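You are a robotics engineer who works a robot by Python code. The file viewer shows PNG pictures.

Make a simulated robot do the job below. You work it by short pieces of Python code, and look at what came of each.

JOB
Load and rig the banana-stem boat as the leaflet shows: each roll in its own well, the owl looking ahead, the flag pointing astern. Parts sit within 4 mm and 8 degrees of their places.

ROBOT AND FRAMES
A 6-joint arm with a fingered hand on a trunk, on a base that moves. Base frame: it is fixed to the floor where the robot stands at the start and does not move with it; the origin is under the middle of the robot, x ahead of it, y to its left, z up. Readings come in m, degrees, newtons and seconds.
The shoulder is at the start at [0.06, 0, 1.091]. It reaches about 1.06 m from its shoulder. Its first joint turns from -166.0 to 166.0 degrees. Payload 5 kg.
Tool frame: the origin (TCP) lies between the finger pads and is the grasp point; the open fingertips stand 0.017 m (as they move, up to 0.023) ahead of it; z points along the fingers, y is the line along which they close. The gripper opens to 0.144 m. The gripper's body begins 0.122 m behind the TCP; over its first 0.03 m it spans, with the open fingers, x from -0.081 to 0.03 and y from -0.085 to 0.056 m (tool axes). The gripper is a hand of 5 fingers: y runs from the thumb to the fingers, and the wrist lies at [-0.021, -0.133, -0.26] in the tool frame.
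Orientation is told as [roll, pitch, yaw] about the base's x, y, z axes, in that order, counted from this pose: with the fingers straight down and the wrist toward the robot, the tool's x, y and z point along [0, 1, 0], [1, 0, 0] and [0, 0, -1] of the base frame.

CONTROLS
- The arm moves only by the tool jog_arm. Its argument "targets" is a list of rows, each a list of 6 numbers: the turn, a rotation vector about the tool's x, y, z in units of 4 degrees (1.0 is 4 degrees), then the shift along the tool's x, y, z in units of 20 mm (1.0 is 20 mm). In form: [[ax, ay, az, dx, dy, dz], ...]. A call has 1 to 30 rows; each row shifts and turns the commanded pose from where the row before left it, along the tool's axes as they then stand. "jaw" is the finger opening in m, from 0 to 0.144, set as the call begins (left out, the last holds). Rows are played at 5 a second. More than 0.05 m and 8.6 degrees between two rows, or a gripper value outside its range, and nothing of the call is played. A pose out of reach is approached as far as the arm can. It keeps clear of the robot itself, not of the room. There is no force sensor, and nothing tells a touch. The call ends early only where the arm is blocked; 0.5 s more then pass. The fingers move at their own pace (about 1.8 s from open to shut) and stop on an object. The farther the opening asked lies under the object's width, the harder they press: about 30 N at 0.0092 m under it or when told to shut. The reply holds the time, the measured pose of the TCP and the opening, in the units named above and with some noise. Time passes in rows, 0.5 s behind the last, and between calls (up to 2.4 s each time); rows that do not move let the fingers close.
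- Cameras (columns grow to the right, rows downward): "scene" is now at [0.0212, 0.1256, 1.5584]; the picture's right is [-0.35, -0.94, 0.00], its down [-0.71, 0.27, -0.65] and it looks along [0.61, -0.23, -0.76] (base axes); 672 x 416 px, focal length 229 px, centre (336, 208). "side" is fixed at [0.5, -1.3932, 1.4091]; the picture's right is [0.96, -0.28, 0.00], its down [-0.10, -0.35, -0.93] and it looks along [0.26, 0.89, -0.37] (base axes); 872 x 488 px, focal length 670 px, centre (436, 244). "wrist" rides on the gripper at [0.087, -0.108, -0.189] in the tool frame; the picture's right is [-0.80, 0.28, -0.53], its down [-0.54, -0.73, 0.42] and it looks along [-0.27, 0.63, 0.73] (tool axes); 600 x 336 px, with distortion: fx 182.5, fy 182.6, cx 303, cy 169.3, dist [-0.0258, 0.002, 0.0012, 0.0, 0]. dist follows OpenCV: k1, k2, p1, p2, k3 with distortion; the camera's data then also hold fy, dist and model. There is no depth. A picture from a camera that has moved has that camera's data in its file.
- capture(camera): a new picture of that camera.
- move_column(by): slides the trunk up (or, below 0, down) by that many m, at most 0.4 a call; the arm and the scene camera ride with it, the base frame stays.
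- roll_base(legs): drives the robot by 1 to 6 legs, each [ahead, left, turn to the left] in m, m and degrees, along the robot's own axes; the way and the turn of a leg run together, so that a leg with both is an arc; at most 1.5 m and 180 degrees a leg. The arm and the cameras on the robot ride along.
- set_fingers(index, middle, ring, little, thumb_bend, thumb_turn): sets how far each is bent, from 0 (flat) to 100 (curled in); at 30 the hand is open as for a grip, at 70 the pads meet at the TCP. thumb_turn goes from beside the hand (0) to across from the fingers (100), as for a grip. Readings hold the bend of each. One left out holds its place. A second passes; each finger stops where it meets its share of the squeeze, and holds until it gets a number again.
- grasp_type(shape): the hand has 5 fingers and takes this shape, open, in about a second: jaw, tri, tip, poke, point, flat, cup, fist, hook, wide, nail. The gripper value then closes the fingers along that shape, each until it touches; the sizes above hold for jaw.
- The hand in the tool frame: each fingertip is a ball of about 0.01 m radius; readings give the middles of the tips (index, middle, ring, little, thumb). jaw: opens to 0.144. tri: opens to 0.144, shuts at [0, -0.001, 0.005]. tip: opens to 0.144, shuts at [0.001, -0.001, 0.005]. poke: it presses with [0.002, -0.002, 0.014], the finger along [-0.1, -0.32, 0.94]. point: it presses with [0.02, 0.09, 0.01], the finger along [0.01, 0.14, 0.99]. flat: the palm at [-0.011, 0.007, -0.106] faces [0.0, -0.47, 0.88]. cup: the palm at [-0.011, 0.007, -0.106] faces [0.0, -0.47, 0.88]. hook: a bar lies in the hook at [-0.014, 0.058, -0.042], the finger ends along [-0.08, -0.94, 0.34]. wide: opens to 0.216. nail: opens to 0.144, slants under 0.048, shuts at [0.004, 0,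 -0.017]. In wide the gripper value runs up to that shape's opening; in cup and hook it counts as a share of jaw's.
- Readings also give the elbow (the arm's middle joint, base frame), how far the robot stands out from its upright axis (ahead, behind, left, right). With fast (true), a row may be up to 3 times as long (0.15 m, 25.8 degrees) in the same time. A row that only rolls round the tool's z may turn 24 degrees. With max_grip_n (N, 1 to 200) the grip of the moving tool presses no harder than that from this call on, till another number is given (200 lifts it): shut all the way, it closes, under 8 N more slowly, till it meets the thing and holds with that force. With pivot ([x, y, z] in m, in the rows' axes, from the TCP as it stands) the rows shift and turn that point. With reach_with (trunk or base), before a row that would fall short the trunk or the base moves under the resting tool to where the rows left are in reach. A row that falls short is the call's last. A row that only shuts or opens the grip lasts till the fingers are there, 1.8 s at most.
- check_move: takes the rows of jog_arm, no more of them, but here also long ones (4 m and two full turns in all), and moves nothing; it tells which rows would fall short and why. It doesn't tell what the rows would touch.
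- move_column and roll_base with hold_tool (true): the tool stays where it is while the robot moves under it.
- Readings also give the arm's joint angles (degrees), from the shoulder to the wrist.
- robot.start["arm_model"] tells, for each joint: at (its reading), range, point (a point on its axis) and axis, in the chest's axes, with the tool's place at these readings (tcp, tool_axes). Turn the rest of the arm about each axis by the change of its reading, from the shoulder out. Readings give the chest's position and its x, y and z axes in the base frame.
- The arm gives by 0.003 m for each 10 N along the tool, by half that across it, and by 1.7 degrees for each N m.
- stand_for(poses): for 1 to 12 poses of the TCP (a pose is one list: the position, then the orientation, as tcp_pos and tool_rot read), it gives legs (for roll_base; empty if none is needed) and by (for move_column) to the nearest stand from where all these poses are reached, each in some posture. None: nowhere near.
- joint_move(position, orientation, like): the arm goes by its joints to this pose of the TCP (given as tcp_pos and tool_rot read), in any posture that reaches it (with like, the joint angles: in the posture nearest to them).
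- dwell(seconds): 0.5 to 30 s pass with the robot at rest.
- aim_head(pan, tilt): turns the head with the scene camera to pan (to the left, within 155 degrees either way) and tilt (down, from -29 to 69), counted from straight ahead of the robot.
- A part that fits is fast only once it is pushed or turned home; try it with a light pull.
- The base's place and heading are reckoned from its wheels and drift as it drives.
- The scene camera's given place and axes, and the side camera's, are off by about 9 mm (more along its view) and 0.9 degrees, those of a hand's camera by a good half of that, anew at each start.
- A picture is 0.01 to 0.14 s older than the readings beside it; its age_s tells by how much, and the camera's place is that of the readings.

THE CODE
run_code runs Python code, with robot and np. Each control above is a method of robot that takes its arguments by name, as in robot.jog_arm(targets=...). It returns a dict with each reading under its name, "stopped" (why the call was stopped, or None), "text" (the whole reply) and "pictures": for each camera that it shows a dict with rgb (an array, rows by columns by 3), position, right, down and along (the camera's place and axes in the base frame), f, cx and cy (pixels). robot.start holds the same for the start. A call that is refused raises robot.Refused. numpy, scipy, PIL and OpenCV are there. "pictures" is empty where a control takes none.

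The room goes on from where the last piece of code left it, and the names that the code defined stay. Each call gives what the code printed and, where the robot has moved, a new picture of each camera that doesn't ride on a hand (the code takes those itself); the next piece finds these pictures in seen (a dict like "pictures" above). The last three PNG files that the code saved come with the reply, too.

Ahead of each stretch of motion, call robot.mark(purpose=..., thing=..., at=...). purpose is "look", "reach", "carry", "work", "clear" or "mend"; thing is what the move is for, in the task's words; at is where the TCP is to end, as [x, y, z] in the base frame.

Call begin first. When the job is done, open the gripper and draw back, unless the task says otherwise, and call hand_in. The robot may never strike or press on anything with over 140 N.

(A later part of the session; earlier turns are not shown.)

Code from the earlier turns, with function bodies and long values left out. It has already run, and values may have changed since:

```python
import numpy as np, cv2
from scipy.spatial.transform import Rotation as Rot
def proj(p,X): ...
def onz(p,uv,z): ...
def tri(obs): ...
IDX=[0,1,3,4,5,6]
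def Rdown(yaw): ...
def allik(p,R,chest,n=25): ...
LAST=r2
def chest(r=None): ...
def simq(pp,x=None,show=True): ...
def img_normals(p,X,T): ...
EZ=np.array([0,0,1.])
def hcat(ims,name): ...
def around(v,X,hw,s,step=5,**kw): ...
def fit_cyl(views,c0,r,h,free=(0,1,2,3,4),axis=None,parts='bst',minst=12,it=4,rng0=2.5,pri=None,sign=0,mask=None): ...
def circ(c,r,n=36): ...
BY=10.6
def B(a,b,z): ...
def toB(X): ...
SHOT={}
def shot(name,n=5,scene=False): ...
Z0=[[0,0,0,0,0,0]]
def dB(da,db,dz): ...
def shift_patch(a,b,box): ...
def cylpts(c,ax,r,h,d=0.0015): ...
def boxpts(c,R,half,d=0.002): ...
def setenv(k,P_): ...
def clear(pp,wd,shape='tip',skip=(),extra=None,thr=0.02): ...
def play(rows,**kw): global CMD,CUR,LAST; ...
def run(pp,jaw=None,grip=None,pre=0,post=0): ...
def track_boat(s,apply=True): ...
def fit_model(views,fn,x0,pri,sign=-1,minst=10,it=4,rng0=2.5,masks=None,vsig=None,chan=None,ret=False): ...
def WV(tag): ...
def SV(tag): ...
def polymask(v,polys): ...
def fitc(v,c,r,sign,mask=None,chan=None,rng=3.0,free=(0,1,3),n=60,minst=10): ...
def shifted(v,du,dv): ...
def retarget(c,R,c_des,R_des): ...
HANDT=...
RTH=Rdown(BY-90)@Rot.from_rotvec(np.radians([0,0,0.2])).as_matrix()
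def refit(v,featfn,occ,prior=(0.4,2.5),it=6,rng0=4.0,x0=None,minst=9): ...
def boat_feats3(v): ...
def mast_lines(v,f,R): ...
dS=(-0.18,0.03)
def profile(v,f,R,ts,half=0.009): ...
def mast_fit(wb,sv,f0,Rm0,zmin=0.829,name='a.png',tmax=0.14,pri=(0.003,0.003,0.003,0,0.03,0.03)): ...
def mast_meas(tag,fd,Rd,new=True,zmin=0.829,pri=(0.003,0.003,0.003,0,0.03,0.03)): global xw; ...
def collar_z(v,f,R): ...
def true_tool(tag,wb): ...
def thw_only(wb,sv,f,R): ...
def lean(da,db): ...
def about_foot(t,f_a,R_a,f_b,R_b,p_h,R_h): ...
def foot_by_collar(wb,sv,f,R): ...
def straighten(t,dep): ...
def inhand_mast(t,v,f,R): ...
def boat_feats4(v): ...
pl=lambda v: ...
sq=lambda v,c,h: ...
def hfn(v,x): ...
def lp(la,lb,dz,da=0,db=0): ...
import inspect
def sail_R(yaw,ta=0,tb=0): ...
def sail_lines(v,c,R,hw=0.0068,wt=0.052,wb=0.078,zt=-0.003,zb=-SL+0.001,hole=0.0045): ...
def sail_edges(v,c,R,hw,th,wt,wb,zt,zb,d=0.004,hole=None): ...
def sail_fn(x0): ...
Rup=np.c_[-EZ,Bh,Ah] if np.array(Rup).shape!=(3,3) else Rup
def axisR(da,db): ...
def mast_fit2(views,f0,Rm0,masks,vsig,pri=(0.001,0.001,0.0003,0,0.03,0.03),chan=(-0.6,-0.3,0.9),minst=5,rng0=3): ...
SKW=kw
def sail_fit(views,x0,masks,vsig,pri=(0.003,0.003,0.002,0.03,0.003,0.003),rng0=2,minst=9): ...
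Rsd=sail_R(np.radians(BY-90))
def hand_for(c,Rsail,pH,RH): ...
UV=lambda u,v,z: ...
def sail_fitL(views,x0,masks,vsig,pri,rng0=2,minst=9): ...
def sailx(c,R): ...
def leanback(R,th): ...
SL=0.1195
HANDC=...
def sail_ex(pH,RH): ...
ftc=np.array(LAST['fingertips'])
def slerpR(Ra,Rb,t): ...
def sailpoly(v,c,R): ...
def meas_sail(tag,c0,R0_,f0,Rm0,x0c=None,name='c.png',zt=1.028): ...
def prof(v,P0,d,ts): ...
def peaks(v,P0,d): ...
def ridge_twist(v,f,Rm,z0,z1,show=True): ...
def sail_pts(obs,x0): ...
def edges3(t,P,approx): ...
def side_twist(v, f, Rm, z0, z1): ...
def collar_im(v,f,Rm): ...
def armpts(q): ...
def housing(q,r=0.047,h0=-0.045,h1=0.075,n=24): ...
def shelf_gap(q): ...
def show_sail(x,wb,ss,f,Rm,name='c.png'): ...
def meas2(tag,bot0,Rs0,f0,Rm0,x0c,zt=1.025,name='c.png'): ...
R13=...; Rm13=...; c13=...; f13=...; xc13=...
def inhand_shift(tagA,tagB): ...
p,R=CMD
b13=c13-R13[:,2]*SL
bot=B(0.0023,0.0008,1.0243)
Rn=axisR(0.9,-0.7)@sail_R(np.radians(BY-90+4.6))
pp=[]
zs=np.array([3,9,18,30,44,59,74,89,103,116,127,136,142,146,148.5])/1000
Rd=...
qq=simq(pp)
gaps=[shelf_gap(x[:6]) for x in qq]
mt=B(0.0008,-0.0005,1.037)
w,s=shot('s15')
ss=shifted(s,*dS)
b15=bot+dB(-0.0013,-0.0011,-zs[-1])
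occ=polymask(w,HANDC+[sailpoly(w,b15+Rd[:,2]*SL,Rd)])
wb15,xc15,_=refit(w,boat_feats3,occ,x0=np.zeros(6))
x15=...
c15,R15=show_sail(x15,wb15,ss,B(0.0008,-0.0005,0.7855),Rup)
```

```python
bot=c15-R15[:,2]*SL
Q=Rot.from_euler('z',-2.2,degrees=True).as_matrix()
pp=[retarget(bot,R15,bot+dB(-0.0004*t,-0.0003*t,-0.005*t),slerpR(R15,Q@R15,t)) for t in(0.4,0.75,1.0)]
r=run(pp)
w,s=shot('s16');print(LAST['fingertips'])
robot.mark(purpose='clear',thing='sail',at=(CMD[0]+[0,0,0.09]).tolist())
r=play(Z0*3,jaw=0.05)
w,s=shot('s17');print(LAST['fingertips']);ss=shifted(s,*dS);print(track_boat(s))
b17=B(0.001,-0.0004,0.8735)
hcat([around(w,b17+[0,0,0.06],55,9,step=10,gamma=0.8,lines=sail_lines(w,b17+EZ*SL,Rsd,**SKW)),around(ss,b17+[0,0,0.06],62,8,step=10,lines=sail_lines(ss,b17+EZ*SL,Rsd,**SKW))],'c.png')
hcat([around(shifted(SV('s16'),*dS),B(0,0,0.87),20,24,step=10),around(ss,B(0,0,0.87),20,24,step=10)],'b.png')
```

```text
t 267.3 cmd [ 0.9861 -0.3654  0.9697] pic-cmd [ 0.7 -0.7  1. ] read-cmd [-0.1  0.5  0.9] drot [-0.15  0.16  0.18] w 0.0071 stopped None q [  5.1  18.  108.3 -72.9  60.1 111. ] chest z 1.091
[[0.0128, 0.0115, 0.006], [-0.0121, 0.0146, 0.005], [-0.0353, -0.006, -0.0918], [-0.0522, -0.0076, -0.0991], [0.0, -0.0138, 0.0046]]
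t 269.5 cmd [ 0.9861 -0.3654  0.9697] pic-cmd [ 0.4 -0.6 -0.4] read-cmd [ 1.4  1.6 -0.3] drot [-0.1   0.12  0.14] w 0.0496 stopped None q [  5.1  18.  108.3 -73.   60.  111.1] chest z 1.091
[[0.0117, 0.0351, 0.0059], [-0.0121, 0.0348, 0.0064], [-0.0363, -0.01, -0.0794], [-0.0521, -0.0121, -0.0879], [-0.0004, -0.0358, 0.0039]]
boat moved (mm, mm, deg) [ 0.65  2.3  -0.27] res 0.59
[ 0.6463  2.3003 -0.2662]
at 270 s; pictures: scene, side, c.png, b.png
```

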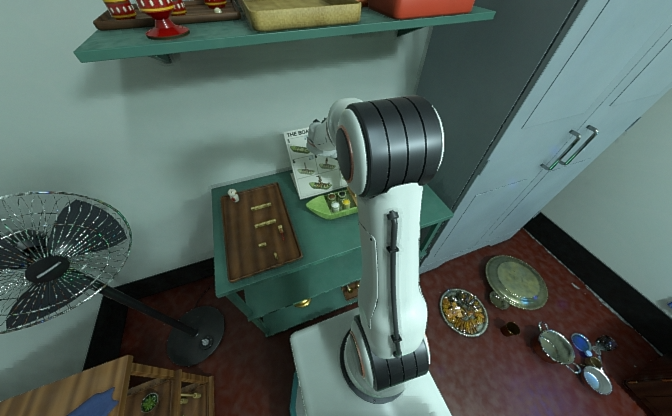

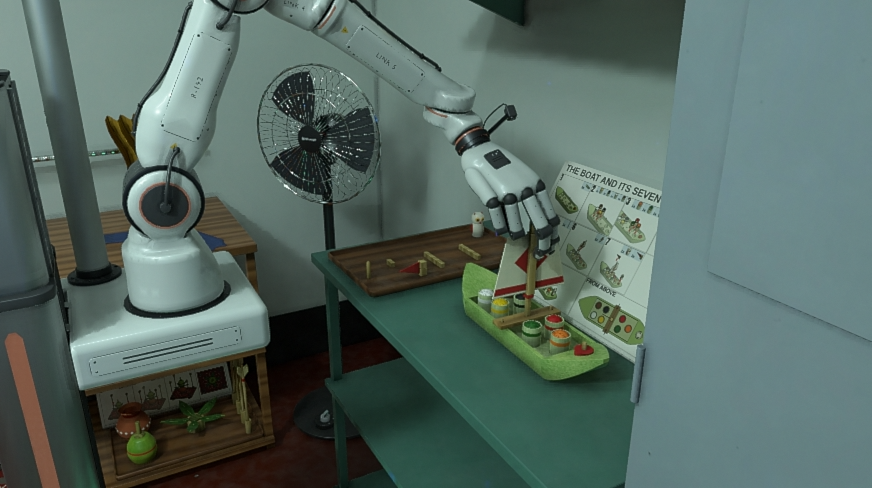

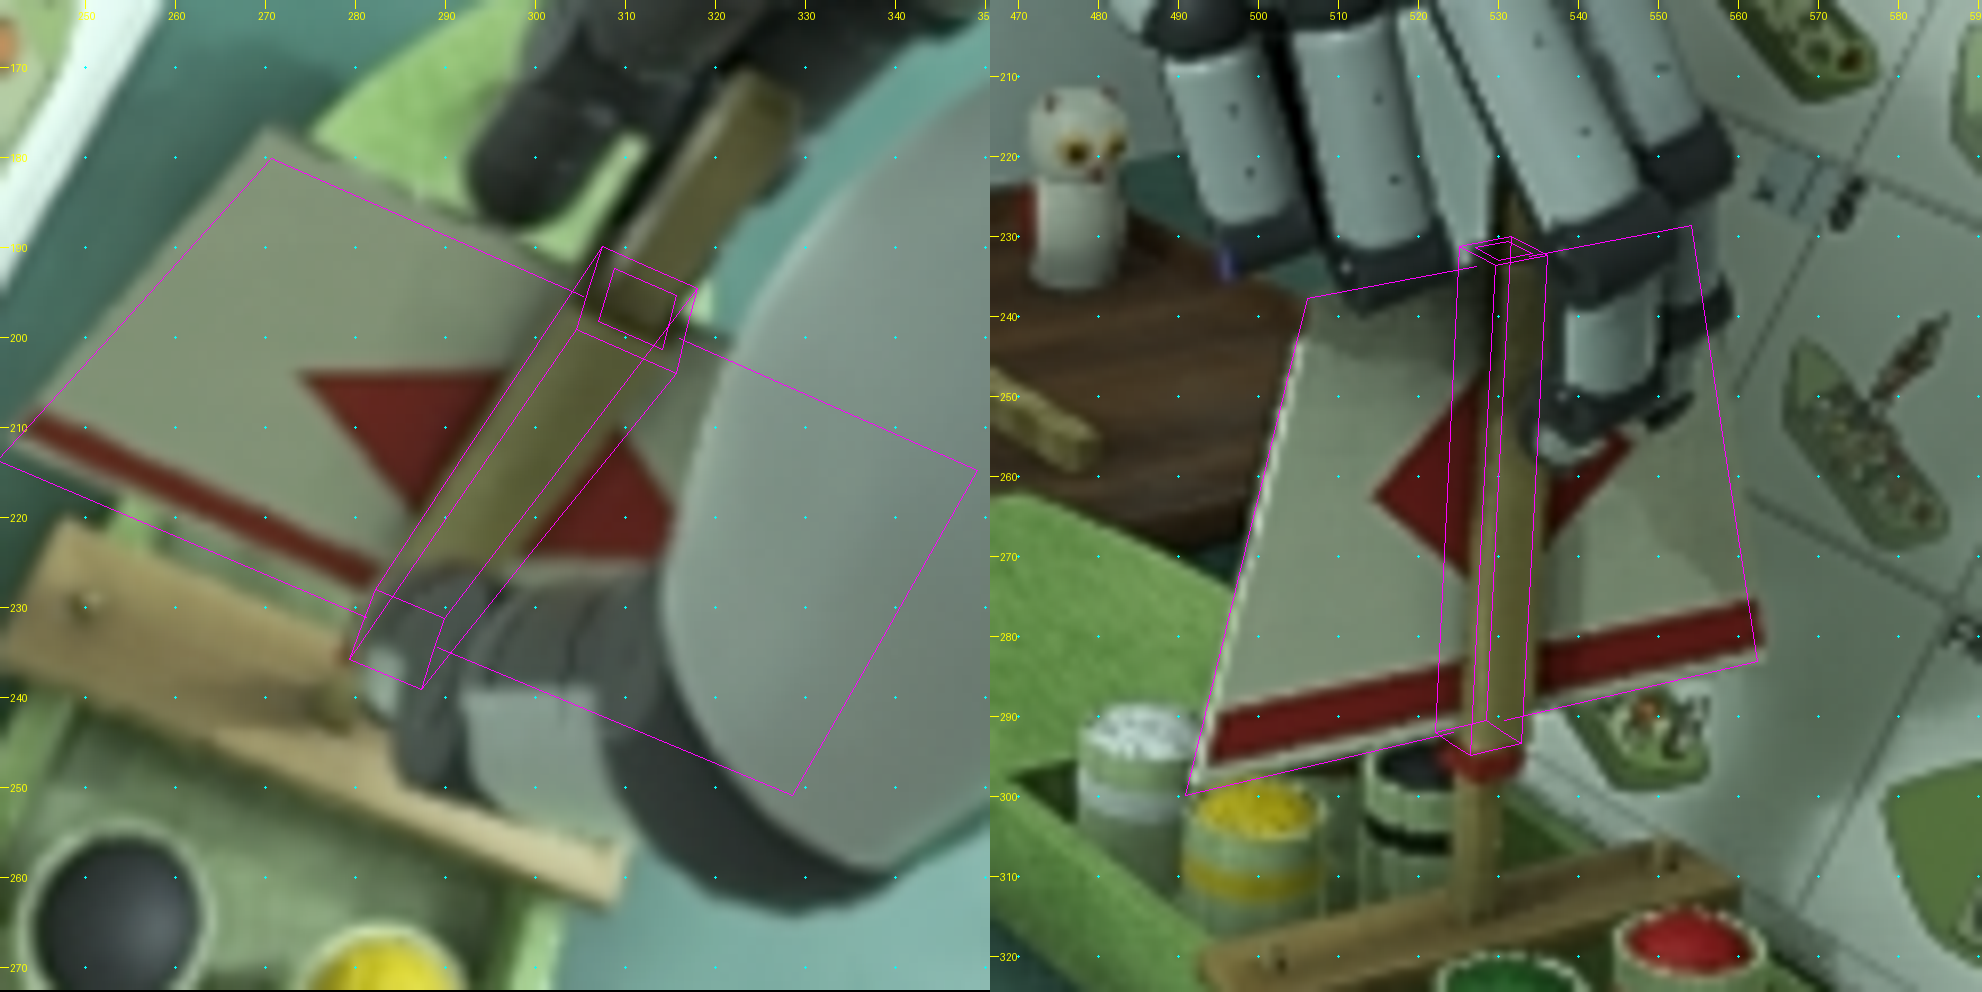

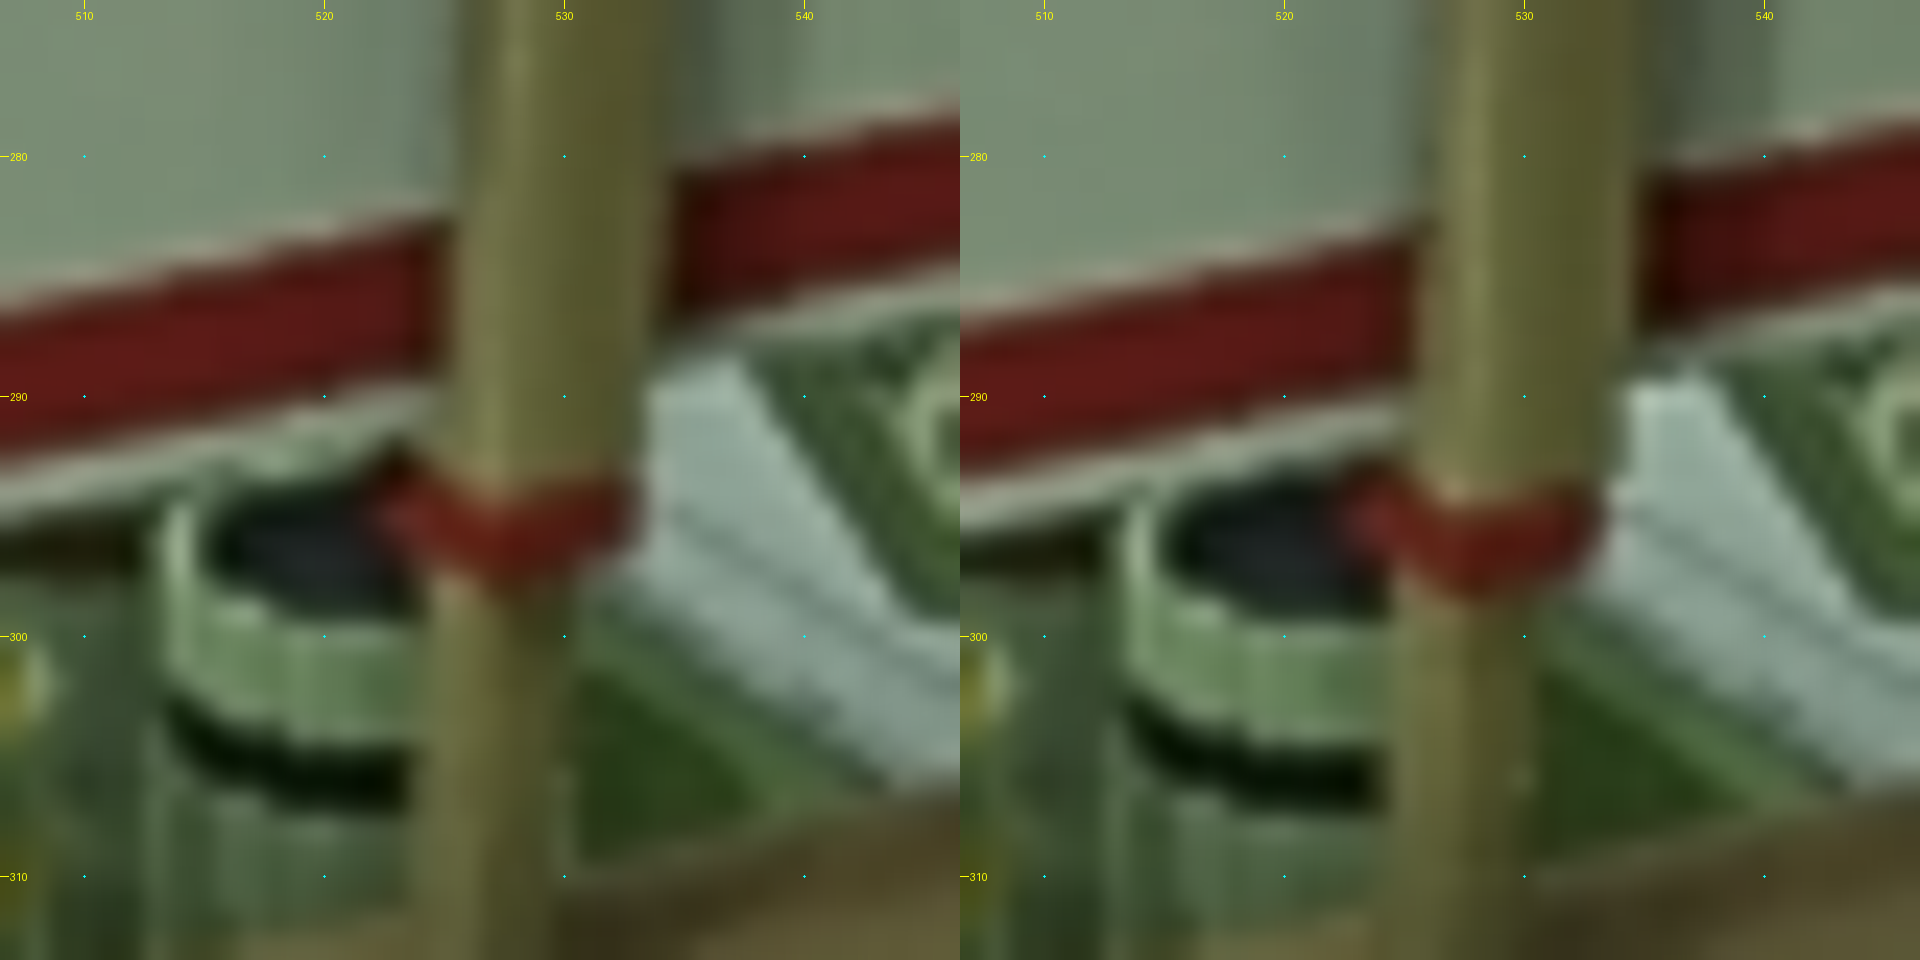

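```python
HANDO2=[[(290,188),(296,165),(305,155),(330,120),(600,120),(600,336),(340,270),(310,262),(295,255),(283,250),(279,235),(284,224),(300,223),(314,223),(318,198),(330,178),(322,168),(308,188),(298,190)]]
occ=polymask(w,HANDO2+[sailpoly(w,b17+EZ*SL,Rsd)])
wb17,xc17,_=refit(w,boat_feats3,occ,x0=xc15)
x17,sh17=sail_fit([wb17,ss],sailx(b17+dB(0.004,0,SL),axisR(1.3,0.001)@Rsd),[polymask(w,HANDO2),lambda v,X:X[:,2]<0.975],[0.0001,0.0003],pri=(0.003,0.003,0.003,0.05,0.02,0.02),rng0=2.5)
f17=B(0.0008,-0.0005,0.7855);Rm17=axisR(1.3,0.001)@Rup
c17,R17=show_sail(x17,wb17,ss,f17,Rm17)
OWL=np.array([1.078,0.169,0.836])
ims=[];vs=[]
for tg in SHOT:
    v=WV(tg);u=proj(v,OWL)[0];d=OWL-v['position']
    if d@v['along']>0 and 10<u[0]<590 and 10<u[1]<326 and polymask(v,HANDT)(v,OWL[None])[0]:vs.append((round(float(np.linalg.norm(d)),3),tg,round(float(np.degrees(np.arctan2(-d[1],-d[0])))),u.round(0).tolist()))
print(sorted(vs)[:24])
```

```text
view corr [-0.26  0.19  0.06 -1.19  1.06 -0.76] [17, 24, 0, 24, 17, 15, 21, 0, 0, 123] 0.12
  fit [ 0.984  -0.3684  0.995  -1.4    -0.0231  0.0047  0.007   0.0011  0.0513  0.079  -0.0024 -0.1165] sd [0.0002 0.0004 0.0004 0.0056 0.0042 0.0029] n [69, 77] res 0.19 view shifts [[-0.0, 0.0, -0.0], [0.4, -0.1, 0.1]]
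  sleeve bottom [  3.48  -0.27 875.56] mast axis there [  2.84  -0.5  875.56] lean [-1.25  0.51] yaw off -0.72
[(0.184, 'tw3', -151, [232.0, 115.0]), (0.185, 'tw2', -151, [231.0, 116.0]), (0.185, 'tw4', -151, [231.0, 115.0]), (0.208, 'tw5', -152, [225.0, 134.0]), (0.213, 'tw1', -152, [225.0, 136.0]), (0.243, 'tw0', -152, [218.0, 154.0]), (0.25, 'm3', 179, [20.0, 145.0]), (0.266, 'm0', 178, [33.0, 150.0]), (0.341, 'or_grip', -125, [292.0, 97.0]), (0.341, 'or_pre', -125, [292.0, 97.0]), (0.38, 'rd_grip', -139, [331.0, 115.0]), (0.38, 'rd_pre', -139, [331.0, 115.0]), (0.536, 'br2_hov', -118, [235.0, 11.0]), (0.537, 's1', -164, [294.0, 74.0]), (0.537, 's2', -164, [295.0, 75.0]), (0.56, 's0', -164, [288.0, 85.0]), (0.566, 'br_fallen', -115, [292.0, 37.0]), (0.566, 'br_low', -115, [292.0, 37.0]), (0.572, 'br_hov', -115, [286.0, 46.0]), (0.572, 'br_hov2', -115, [286.0, 46.0]), (0.604, 'wh_in', -117, [338.0, 62.0]), (0.607, 'wh_in1', -117, [337.0, 63.0]), (0.608, 'wh_hov', -117, [334.0, 65.0]), (0.637, 'rec2', -108, [234.0, 83.0])]
at 270 s; pictures: c.png
```

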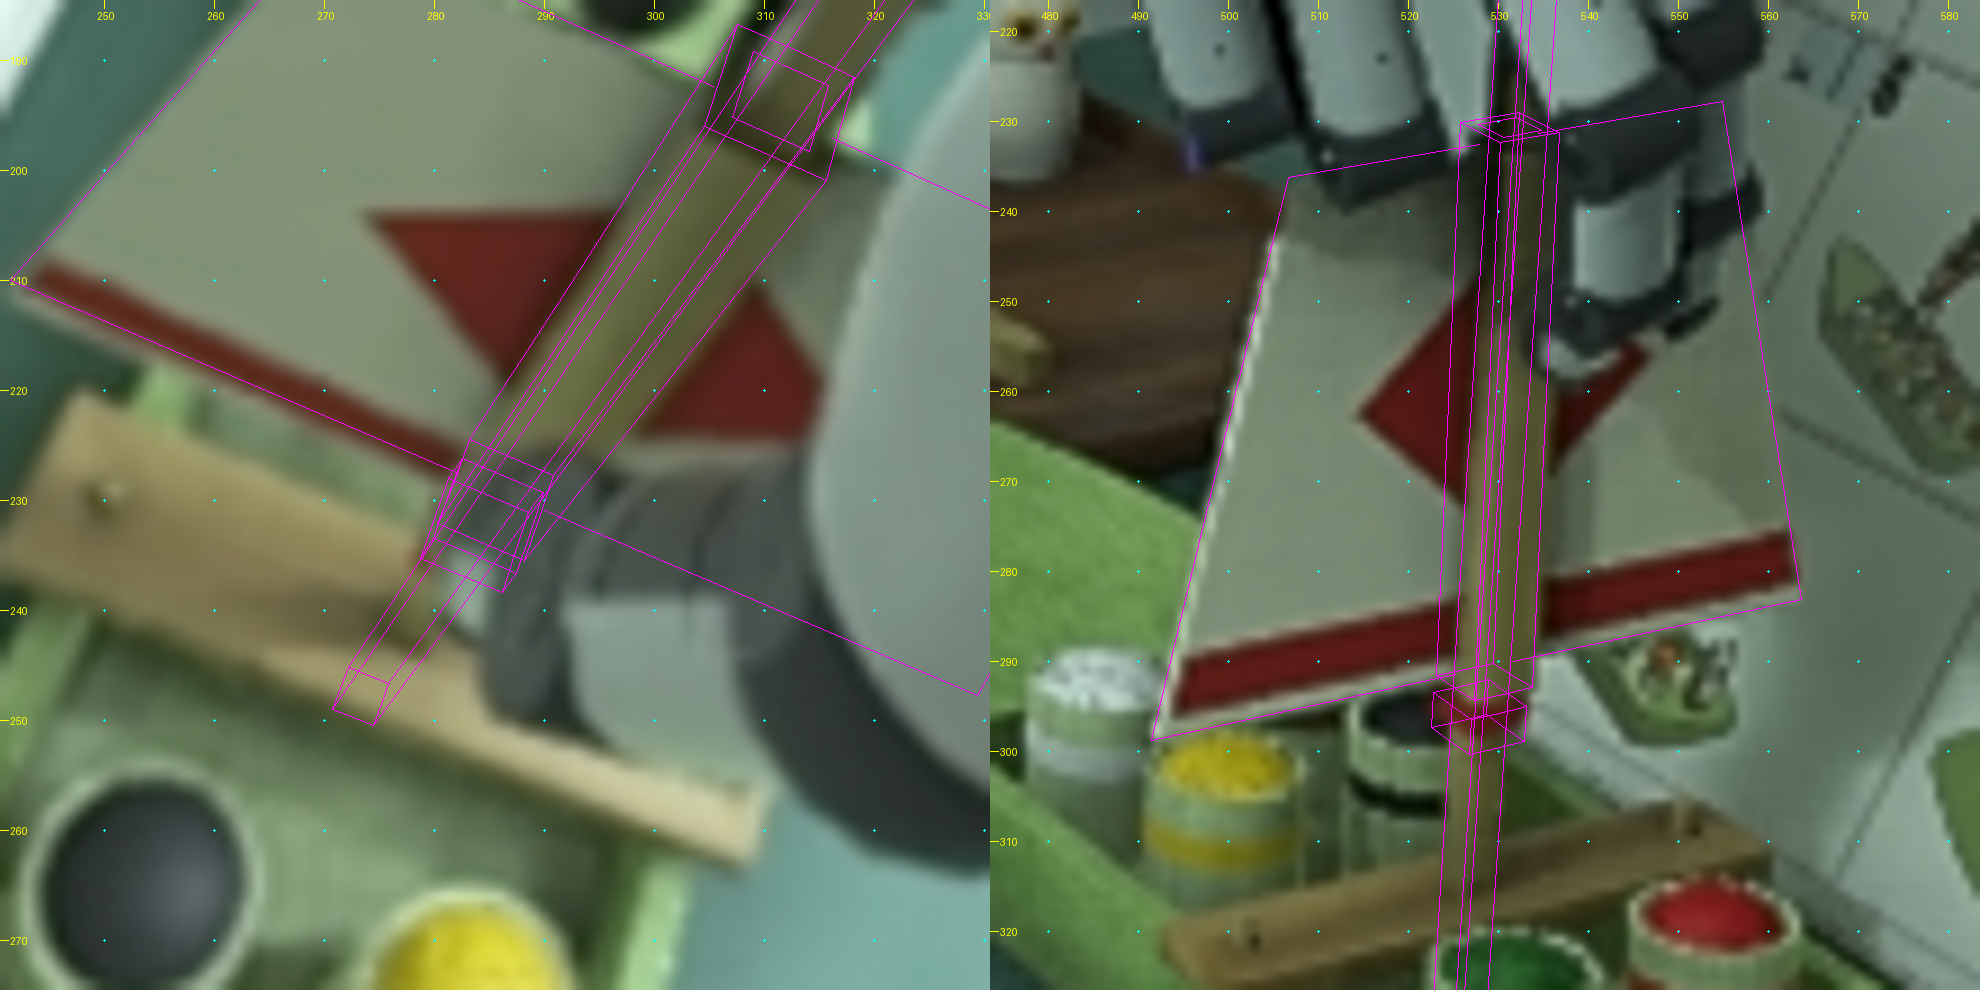

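```python
ims=[]
for tg,hw in[('tw3',42),('tw0',32),('m0',34),('or_pre',22)]:
    v=WV(tg);ims.append(around(v,OWL-[0,0,0.012],hw,245/hw,step=10))
hcat(ims,'a.png')
# averaged side picture of the owl
A=np.mean([SHOT[t]['s']['rgb'].astype(float) for t in['s0','s1','s2','s3','s4','s5','s6','s7','s8','s9','s10','s11','s12','s13','s14']],0)
sA=dict(shifted(SV('s8'),*dS));sA['rgb']=A.astype(np.uint8)
PEG=B(0.165,0,0.848)
hcat([around(sA,OWL-[0,0,0.012],18,26,step=5),around(sA,PEG,18,26,step=5)],'b.png')
vs=[]
for tg in SHOT:
    v=WV(tg);u=proj(v,PEG)[0];d=PEG-v['position']
    if d@v['along']>0 and 10<u[0]<590 and 10<u[1]<326 and polymask(v,HANDT)(v,PEG[None])[0]:vs.append((round(float(np.linalg.norm(d)),3),tg,toB(v['position']).round(2).tolist()))
print(sorted(vs)[:30])
```

```text
[(0.23, 'gr_in', [0.13, -0.14, 1.02]), (0.237, 'gr_in1', [0.13, -0.14, 1.03]), (0.242, 'gr_hov', [0.13, -0.14, 1.04]), (0.246, 'rd_in', [0.04, -0.12, 1.03]), (0.256, 'rd_hov', [0.04, -0.11, 1.04]), (0.373, 'm12', [-0.18, -0.11, 0.96]), (0.376, 'm15', [-0.19, -0.11, 0.92]), (0.376, 'm16', [-0.19, -0.11, 0.92]), (0.378, 'm11', [-0.18, -0.11, 0.96]), (0.379, 'm13', [-0.19, -0.12, 0.9]), (0.379, 'm17', [-0.19, -0.12, 0.9]), (0.379, 'm18', [-0.19, -0.12, 0.88]), (0.379, 'm19', [-0.19, -0.12, 0.88]), (0.38, 'm14', [-0.19, -0.12, 0.89]), (0.381, 'm10', [-0.18, -0.11, 0.96]), (0.383, 'm9', [-0.19, -0.12, 0.92]), (0.384, 'm8', [-0.19, -0.12, 0.92]), (0.385, 'm4', [-0.19, -0.11, 0.93]), (0.385, 'm5', [-0.19, -0.12, 0.92]), (0.385, 'm6', [-0.19, -0.12, 0.92]), (0.388, 'm7', [-0.2, -0.12, 0.93]), (0.423, 'm20', [-0.24, -0.12, 0.89]), (0.568, 's7', [-0.32, -0.16, 1.09]), (0.569, 's4', [-0.35, -0.08, 1.08]), (0.569, 's5', [-0.35, -0.08, 1.08]), (0.569, 's6', [-0.32, -0.16, 1.09]), (0.613, 's3', [-0.16, 0.03,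 1.37]), (0.723, 'm1', [-0.54, 0.04, 1.0]), (0.724, 'm2', [-0.54, 0.04, 1.0]), (0.73, 'm3', [-0.54, 0.04, 1.04])]
at 270 s; pictures: a.png, b.png
```

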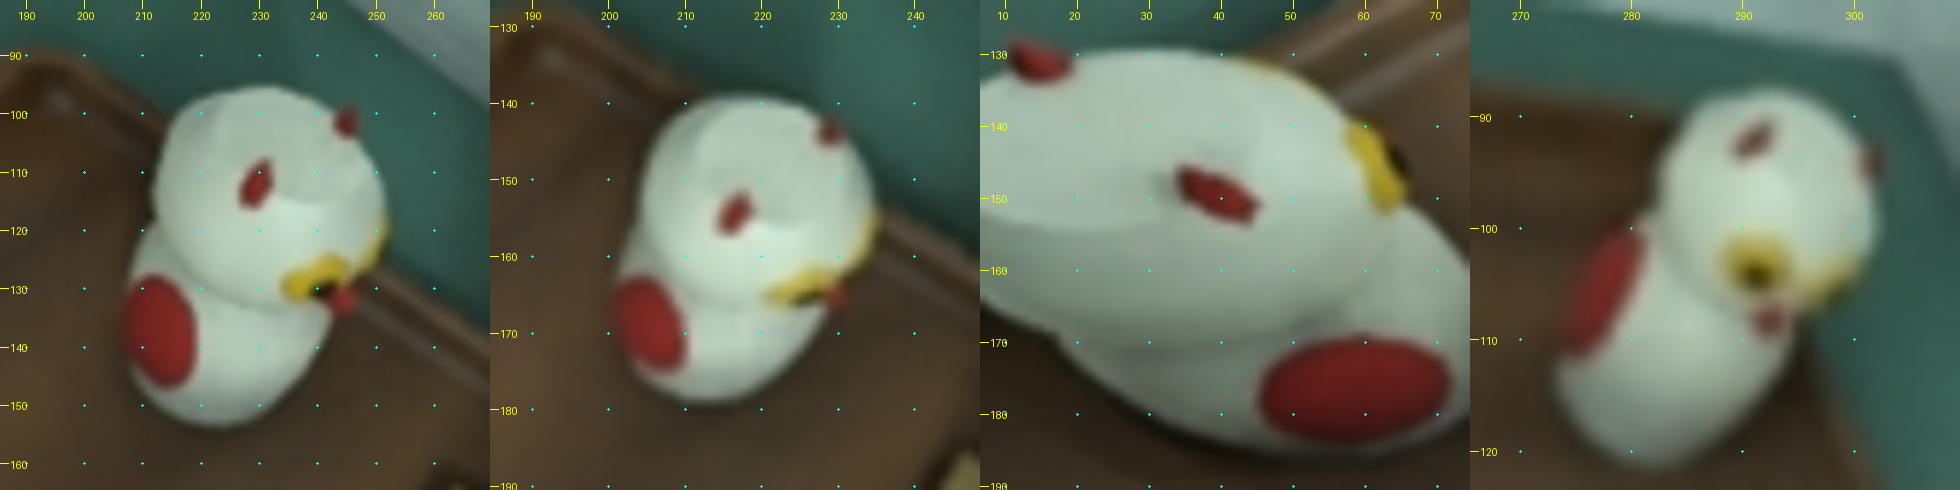

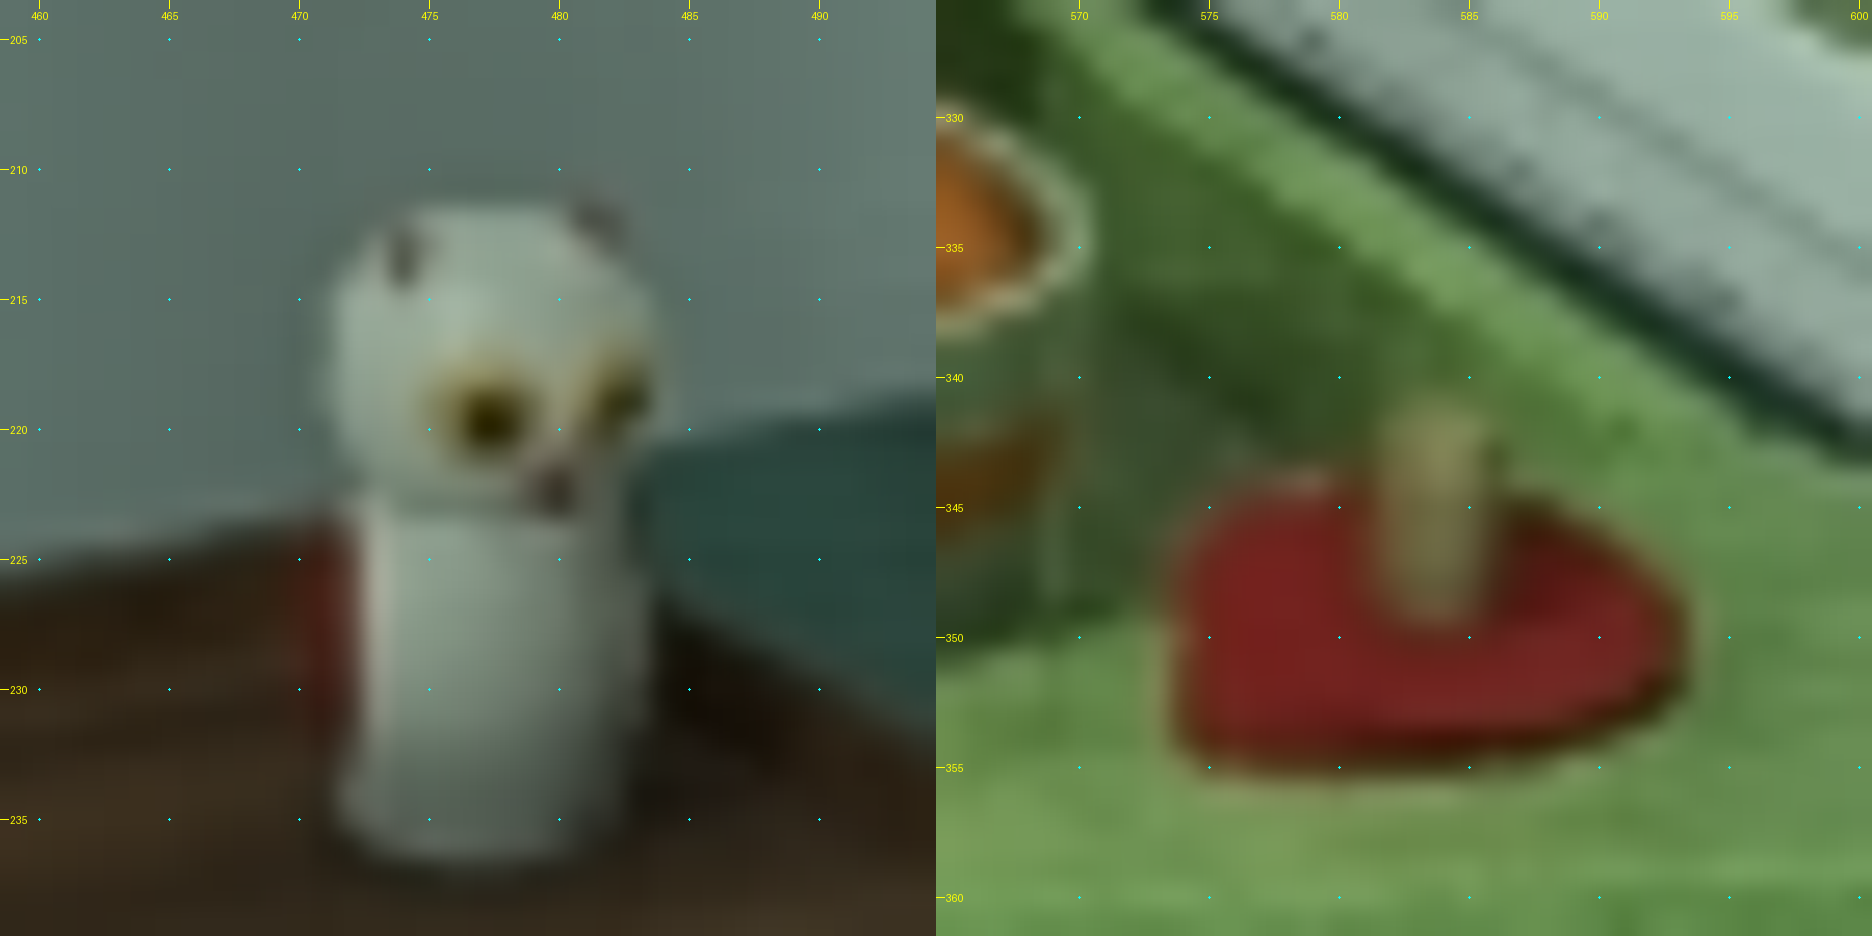

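```python
VW={t:WV(t) for t in['tw3','tw0','m0','or_pre']};VW['side']=sA
feat={'earR':{'tw3':(229.4,112.2),'tw0':(216.4,154.5),'m0':(39.7,149.4),'or_pre':(290.9,92.1),'side':(474.0,213.5)},
'earL':{'tw3':(244.8,101.6),'tw0':(228.8,143.9),'m0':(15,131.2),'or_pre':(301.5,94),'side':(481.6,212)},
'beak':{'tw3':(243.9,132),'tw0':(229.6,165.2),'or_pre':(292.5,108.2),'side':(479.9,222.4)},
'pupR':{'tw3':(240.7,130.2),'tw0':(226,165.5),'m0':(64.3,144.3),'or_pre':(291.2,104),'side':(477.3,219.7)},
'wingR':{'tw3':(212.8,137.5),'tw0':(205.6,168.8),'m0':(58.5,176.6),'or_pre':(277.6,105.5)}}
FX={}
for k,d in feat.items():
    X,e=tri([(VW[t],np.array(u)) for t,u in d.items()]);FX[k]=X;print(k,X.round(4),[x.tolist() for x in e])
d=FX['earL']-FX['earR'];print('facing by ears',np.degrees(np.arctan2(d[1],d[0]))-90,np.linalg.norm(d))
for t in VW:
    d=onz(VW[t],feat['earL'][t],0.8505)-onz(VW[t],feat['earR'][t],0.8505);print(t,round(np.degrees(np.arctan2(d[1],d[0]))-90,1),np.linalg.norm(d).round(4))
ims=[around(WV(t),PEG,hw,245/hw,step=10) for t,hw in[('gr_in',20),('gr_hov',20),('rd_in',20),('m13',13)]]
hcat(ims,'a.png')
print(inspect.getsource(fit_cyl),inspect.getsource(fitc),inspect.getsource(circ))
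```

```text
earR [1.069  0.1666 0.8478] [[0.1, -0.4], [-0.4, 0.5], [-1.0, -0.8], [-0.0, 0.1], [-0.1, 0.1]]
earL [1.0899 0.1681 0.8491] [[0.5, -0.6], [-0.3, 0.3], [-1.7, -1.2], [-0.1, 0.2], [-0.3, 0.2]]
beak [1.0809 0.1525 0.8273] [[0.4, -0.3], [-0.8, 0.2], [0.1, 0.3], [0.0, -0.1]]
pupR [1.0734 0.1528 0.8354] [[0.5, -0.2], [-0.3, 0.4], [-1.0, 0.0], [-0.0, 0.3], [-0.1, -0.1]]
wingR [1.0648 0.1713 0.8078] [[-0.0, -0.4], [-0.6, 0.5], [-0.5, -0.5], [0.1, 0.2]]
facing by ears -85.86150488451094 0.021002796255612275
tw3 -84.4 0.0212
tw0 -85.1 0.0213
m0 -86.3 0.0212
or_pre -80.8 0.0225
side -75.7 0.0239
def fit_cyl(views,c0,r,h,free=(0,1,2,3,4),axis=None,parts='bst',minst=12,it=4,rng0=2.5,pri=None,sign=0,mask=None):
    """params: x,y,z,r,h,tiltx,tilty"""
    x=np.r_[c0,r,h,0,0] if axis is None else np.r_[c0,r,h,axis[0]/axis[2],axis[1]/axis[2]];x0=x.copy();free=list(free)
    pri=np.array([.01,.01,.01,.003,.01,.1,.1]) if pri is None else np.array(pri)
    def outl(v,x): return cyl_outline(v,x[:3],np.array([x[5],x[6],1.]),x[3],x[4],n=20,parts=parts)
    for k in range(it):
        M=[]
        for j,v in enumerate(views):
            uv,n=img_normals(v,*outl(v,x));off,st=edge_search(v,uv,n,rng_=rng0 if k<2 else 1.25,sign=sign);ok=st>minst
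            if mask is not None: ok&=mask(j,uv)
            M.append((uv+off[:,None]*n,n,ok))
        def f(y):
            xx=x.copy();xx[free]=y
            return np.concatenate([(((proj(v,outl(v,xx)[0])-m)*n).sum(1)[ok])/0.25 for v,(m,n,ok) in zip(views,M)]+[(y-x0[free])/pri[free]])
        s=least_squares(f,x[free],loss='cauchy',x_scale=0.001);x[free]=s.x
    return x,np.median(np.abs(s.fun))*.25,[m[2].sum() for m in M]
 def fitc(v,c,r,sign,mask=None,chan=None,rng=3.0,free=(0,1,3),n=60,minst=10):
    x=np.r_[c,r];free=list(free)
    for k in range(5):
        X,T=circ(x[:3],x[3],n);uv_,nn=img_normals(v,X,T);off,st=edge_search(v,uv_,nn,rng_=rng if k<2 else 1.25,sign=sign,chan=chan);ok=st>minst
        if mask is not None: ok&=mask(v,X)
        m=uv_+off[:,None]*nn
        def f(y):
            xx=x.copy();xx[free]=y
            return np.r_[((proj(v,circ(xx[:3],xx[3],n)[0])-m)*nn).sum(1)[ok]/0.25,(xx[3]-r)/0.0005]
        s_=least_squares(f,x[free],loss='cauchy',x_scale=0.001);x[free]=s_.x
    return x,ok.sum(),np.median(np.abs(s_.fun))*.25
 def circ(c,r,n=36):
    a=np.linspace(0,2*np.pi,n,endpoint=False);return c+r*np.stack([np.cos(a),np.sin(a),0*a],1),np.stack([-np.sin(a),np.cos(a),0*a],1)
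at 270 s; pictures: a.png
```

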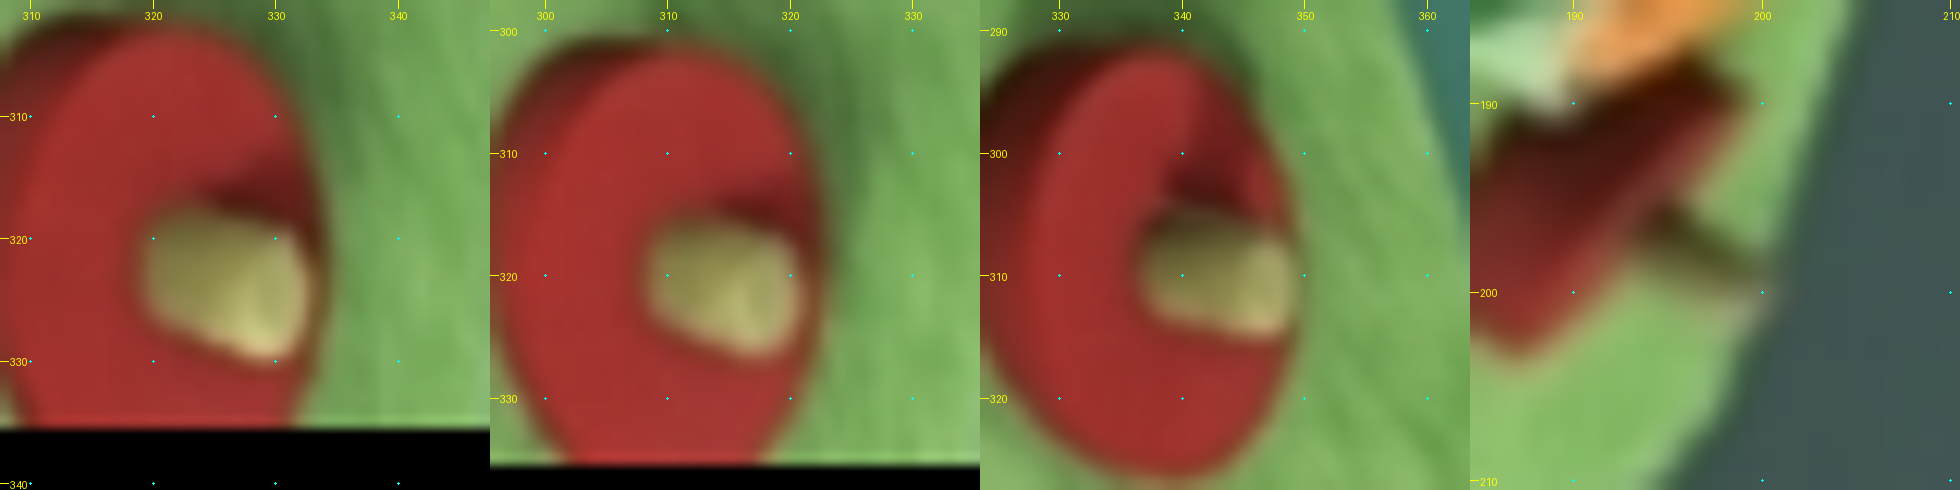

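```python
def sph_sil(v,c,r,n=40,kz=1.0):
    d=c-v['position'];D=np.linalg.norm(d);d/=D;e1=np.cross(d,EZ);e1/=np.linalg.norm(e1);e2=np.cross(d,e1);t=np.linspace(0,2*np.pi,n,endpoint=False)
    rr=r*np.sqrt(1-(r/D)**2);X=c-d*r*r/D+rr*(np.cos(t)[:,None]*e1+np.sin(t)[:,None]*e2);T=-np.sin(t)[:,None]*e1+np.cos(t)[:,None]*e2
    uv_,nn=img_normals(v,X[:1],T[:1])
    if (uv_[0]-proj(v,c)[0])@nn[0]<0:T=-T
    return X,T
def owl_edges(v,base,ax,rb,zh,rh,hb=0.02):
    """base rim (near half), body sides, head outline"""
    d=v['position']-base;dh=d-ax*(d@ax);D=np.linalg.norm(dh);dh/=D;e=np.cross(ax,dh);X=[];T=[]
    for t in np.radians(np.linspace(-75,75,21)):
        X.append(base+rb*(np.cos(t)*dh+np.sin(t)*e));T.append(-np.sin(t)*dh+np.cos(t)*e)
    a=np.arccos(rb/D)
    for sg in(-1,1):
        for h in np.linspace(0.003,hb,8):X.append(base+ax*h+rb*(np.cos(a)*dh+sg*np.sin(a)*e));T.append(ax*sg)
    X=np.array(X);T=np.array(T);uv_,nn=img_normals(v,X,T);cc=proj(v,base+ax*0.012)[0]
    T[((uv_-cc)*nn).sum(1)<0]*=-1
    Xs,Ts=sph_sil(v,base+ax*zh,rh,48);k=np.abs((Xs-base-ax*zh)@ax)<rh*0.75
    dd=(Xs-base-ax*zh)@dh;k&=dd<rh*0.45
    return np.vstack([X,Xs[k]]),np.vstack([T,Ts[k]])
def owl_fn(v,x):
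    ax=np.r_[x[3],x[4],1];ax/=np.linalg.norm(ax);return owl_edges(v,x[:3],ax,x[5],x[6],x[7])
def owl_lines(v,x):
    ax=np.r_[x[3],x[4],1];ax/=np.linalg.norm(ax);X,T=owl_fn(v,x);Xs,_=sph_sil(v,x[:3]+ax*x[6],x[7]);C,_=circ(x[:3],x[5]);C[:,2]-=(C[:,:2]-x[:2])@ax[:2]/ax[2]
    return [proj(v,np.vstack([C,C[:1]])),proj(v,X[21:29]),proj(v,X[29:37]),proj(v,np.vstack([Xs,Xs[:1]]))]
views=[VW[t] for t in('tw3','tw0','or_pre','side')]
xo=np.array([1.0793,0.169,0.7885,0,0,0.0145,0.0475,0.0165])
xo,sho=fit_model(views,owl_fn,xo,[0.003,0.003,0.002,0.001,0.001,0.002,0.003,0.002],sign=-1,minst=10,it=6,rng0=2.5,vsig=[0.0007,0.0007,0.0007,0.0007])
xs_=lambda i:np.r_[xo[:3]+sho[i],xo[3:]]
hcat([around(v,OWL-[0,0,0.016],hw,245/hw,step=0,lines=owl_lines(v,xs_(i))) for i,(v,hw) in enumerate(zip(views,(42,32,22,18)))],'a.png')
# peg and disc
def peg_fn(v,x):
    base=x[:3];X,T=circ(base,x[3],48);d=v['position']-base;dh=np.r_[d[:2],0]/np.hypot(*d[:2]);e=np.cross(EZ,dh)
    k=((X-base)@dh<0.2*x[3])&(np.abs((X-base)@e)>0.007);Xs=[X[k]];Ts=[T[k]]
    for sg in(-1,1):
        P_=base+sg*e*x[4]+np.linspace(0.002,0.010,8)[:,None]*EZ;Xs.append(P_);Ts.append(np.tile(EZ*sg,(8,1)))
    return np.vstack(Xs),np.vstack(Ts)
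def peg_lines(v,x,h=0.0145):
    L=[]
    for c,r in[(x[:3],x[3]),(x[:3],x[4]),(x[:3]+EZ*h,x[4])]:
        C,_=circ(c,r);L.append(proj(v,np.vstack([C,C[:1]])))
    return L
xp,shp=fit_model([sA,wb13_ if False else WV('m13'),WV('gr_hov'),WV('rd_in')],peg_fn,np.r_[B(0.165,0,0.8395),0.0175,0.004],[0.003,0.003,0.002,0.002,0.001],sign=0,minst=8,it=6,rng0=2.5,vsig=[0.0002,0.001,0.0012,0.0012])
print(toB(xp[:3]))
hcat([around(v,PEG-[0,0,0.005],hw,245/hw,step=0,lines=peg_lines(v,np.r_[xp[:3]+shp[i],xp[3:]])) for i,(v,hw) in enumerate(zip([sA,WV('m13'),WV('gr_hov'),WV('rd_in')],(14,14,22,22)))],'b.png')
```

```text
fit [ 1.0811  0.1698  0.7875 -0.0001  0.      0.0154  0.0455  0.0171] sd [0.0005 0.0006 0.0007 0.001  0.001  0.0002 0.0004 0.0001] n [51, 55, 56, 54] res 0.17 view shifts [[-0.1, -0.1, -0.2], [0.6, -0.1, 0.3], [-0.5, 0.4, 0.1], [0.1, -0.1, -0.3]]
  fit [ 1.0131 -0.532   0.8406  0.0157  0.004 ] sd [0.0004 0.0006 0.0005 0.0001 0.0001] n [34, 32, 26, 34] res 0.11 view shifts [[0.1, 0.0, 0.1], [-0.9, -0.5, -0.6], [-0.3, -0.1, -0.1], [-0.7, 0.4, -1.0]]
[ 0.167  -0.0005  0.8406]
at 270 s; pictures: a.png, b.png
```

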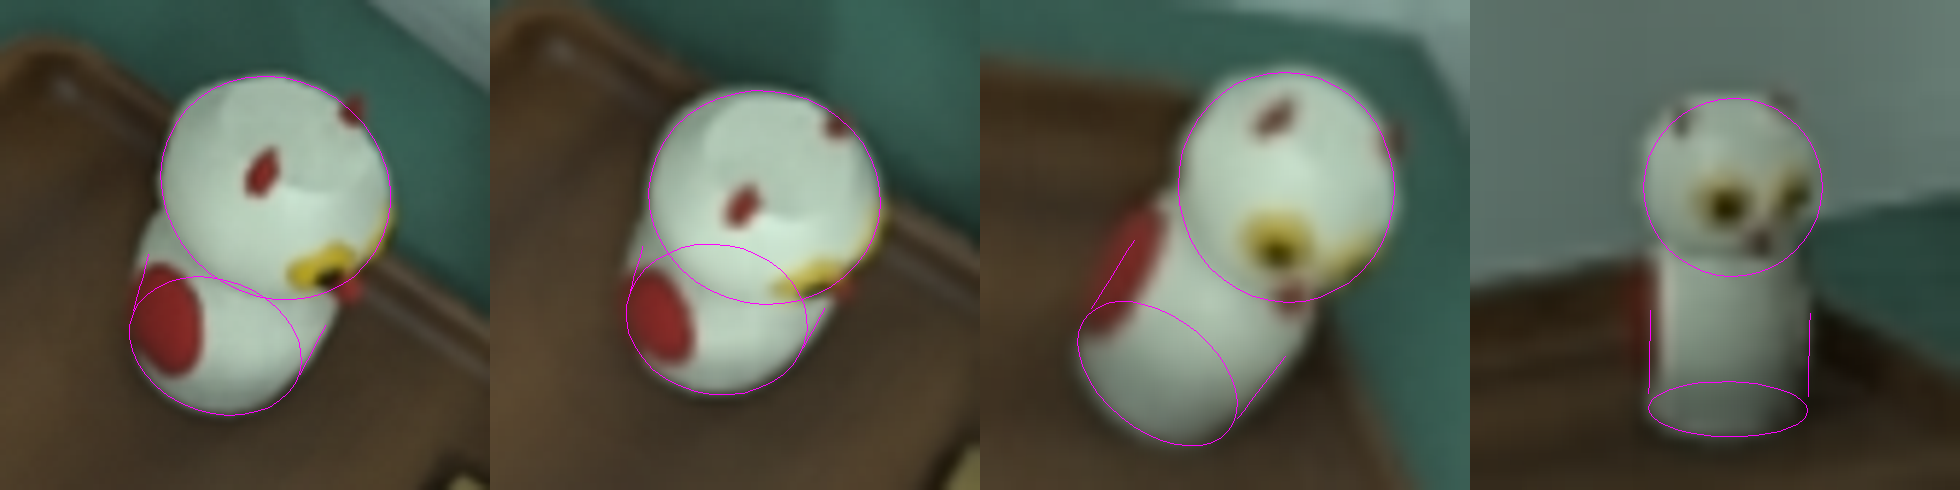

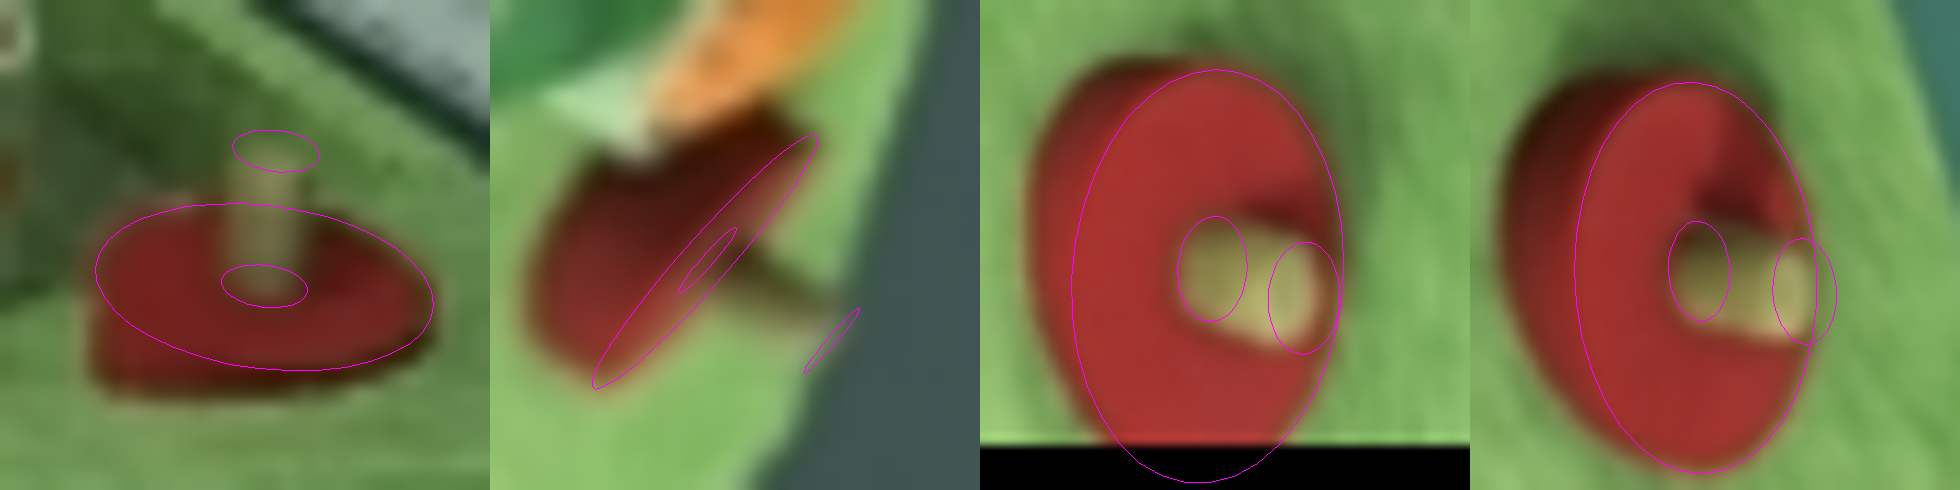

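```python
OWLB=np.array([1.0807,0.1696,0.7878]);OWLY=-85.3;XO=np.r_[OWLB,0,0,0.0152,0.0455,0.0171]
PEGB=B(0.167,-0.0005,0.8403);XP=np.r_[PEGB,0.0158,0.004]
setenv('owl',cylpts(OWLB+[0,0,0.06],0.017,0.06) if False else np.vstack([circ(OWLB+[0,0,z],0.017 if z<0.055 else 0.012,36)[0] for z in np.arange(0,0.066,0.003)]))
cS=B(0.004,-0.0003,0.993)
P_=[boxpts(B(0.004,-0.0003,0.911),axisR(1.3,0.001)@Rup,(0.126,0.004,0.004),0.002),boxpts(B(0.004,-0.0003,0.933),axisR(1.3,0.001)@Rup,(0.06,0.007,0.007),0.002)]
setenv('mast',np.vstack(P_))
setenv('sail',np.array([B(0.004,y,z) for z in np.arange(0.876,0.993,0.003) for y in np.arange(-1,1.01,0.04)*(0.079-(z-0.876)/0.115*0.028)]))
for yw in(5,12,20):
    print(yw,[(o[0].round(0).tolist(),round(o[1]*100,1)) for o in allik(OWLB+[0,0,0.049],Rdown(yw),chest())],[(o[0].round(0).tolist(),round(o[1]*100,1)) for o in allik(PEGB+[0,0,0.049],Rdown(yw+5.8),chest())])
print(np.array(LAST['joint angles'])[IDX])
```

```text
5 [([-25.0, 60.0, 56.0, 159.0, -42.0, -117.0], np.float64(6.4)), ([-25.0, 60.0, 56.0, -43.0, 42.0, 41.0], np.float64(6.3))] [([41.0, 35.0, 91.0, 36.0, 38.0, -85.0], np.float64(7.3)), ([41.0, 35.0, 91.0, -124.0, -38.0, 115.0], np.float64(7.2))]
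12 [([-23.0, 59.0, 58.0, -36.0, 37.0, 32.0], np.float64(6.3)), ([-23.0, 59.0, 58.0, 163.0, -37.0, -129.0], np.float64(6.4))] [([42.0, 37.0, 88.0, 35.0, 45.0, -93.0], np.float64(8.2)), ([42.0, 37.0, 88.0, -122.0, -45.0, 110.0], np.float64(8.1))]
20 [([-22.0, 58.0, 59.0, -25.0, 33.0, 18.0], np.float64(6.4))] [([43.0, 39.0, 84.0, -120.0, -53.0, 107.0], np.float64(8.8)), ([43.0, 39.0, 84.0, 32.0, 53.0, -101.0], np.float64(9.0))]
[  5.1  18.  108.3 -73.   60.  111.1]
at 270 s; pictures: none, as the robot has not moved
```

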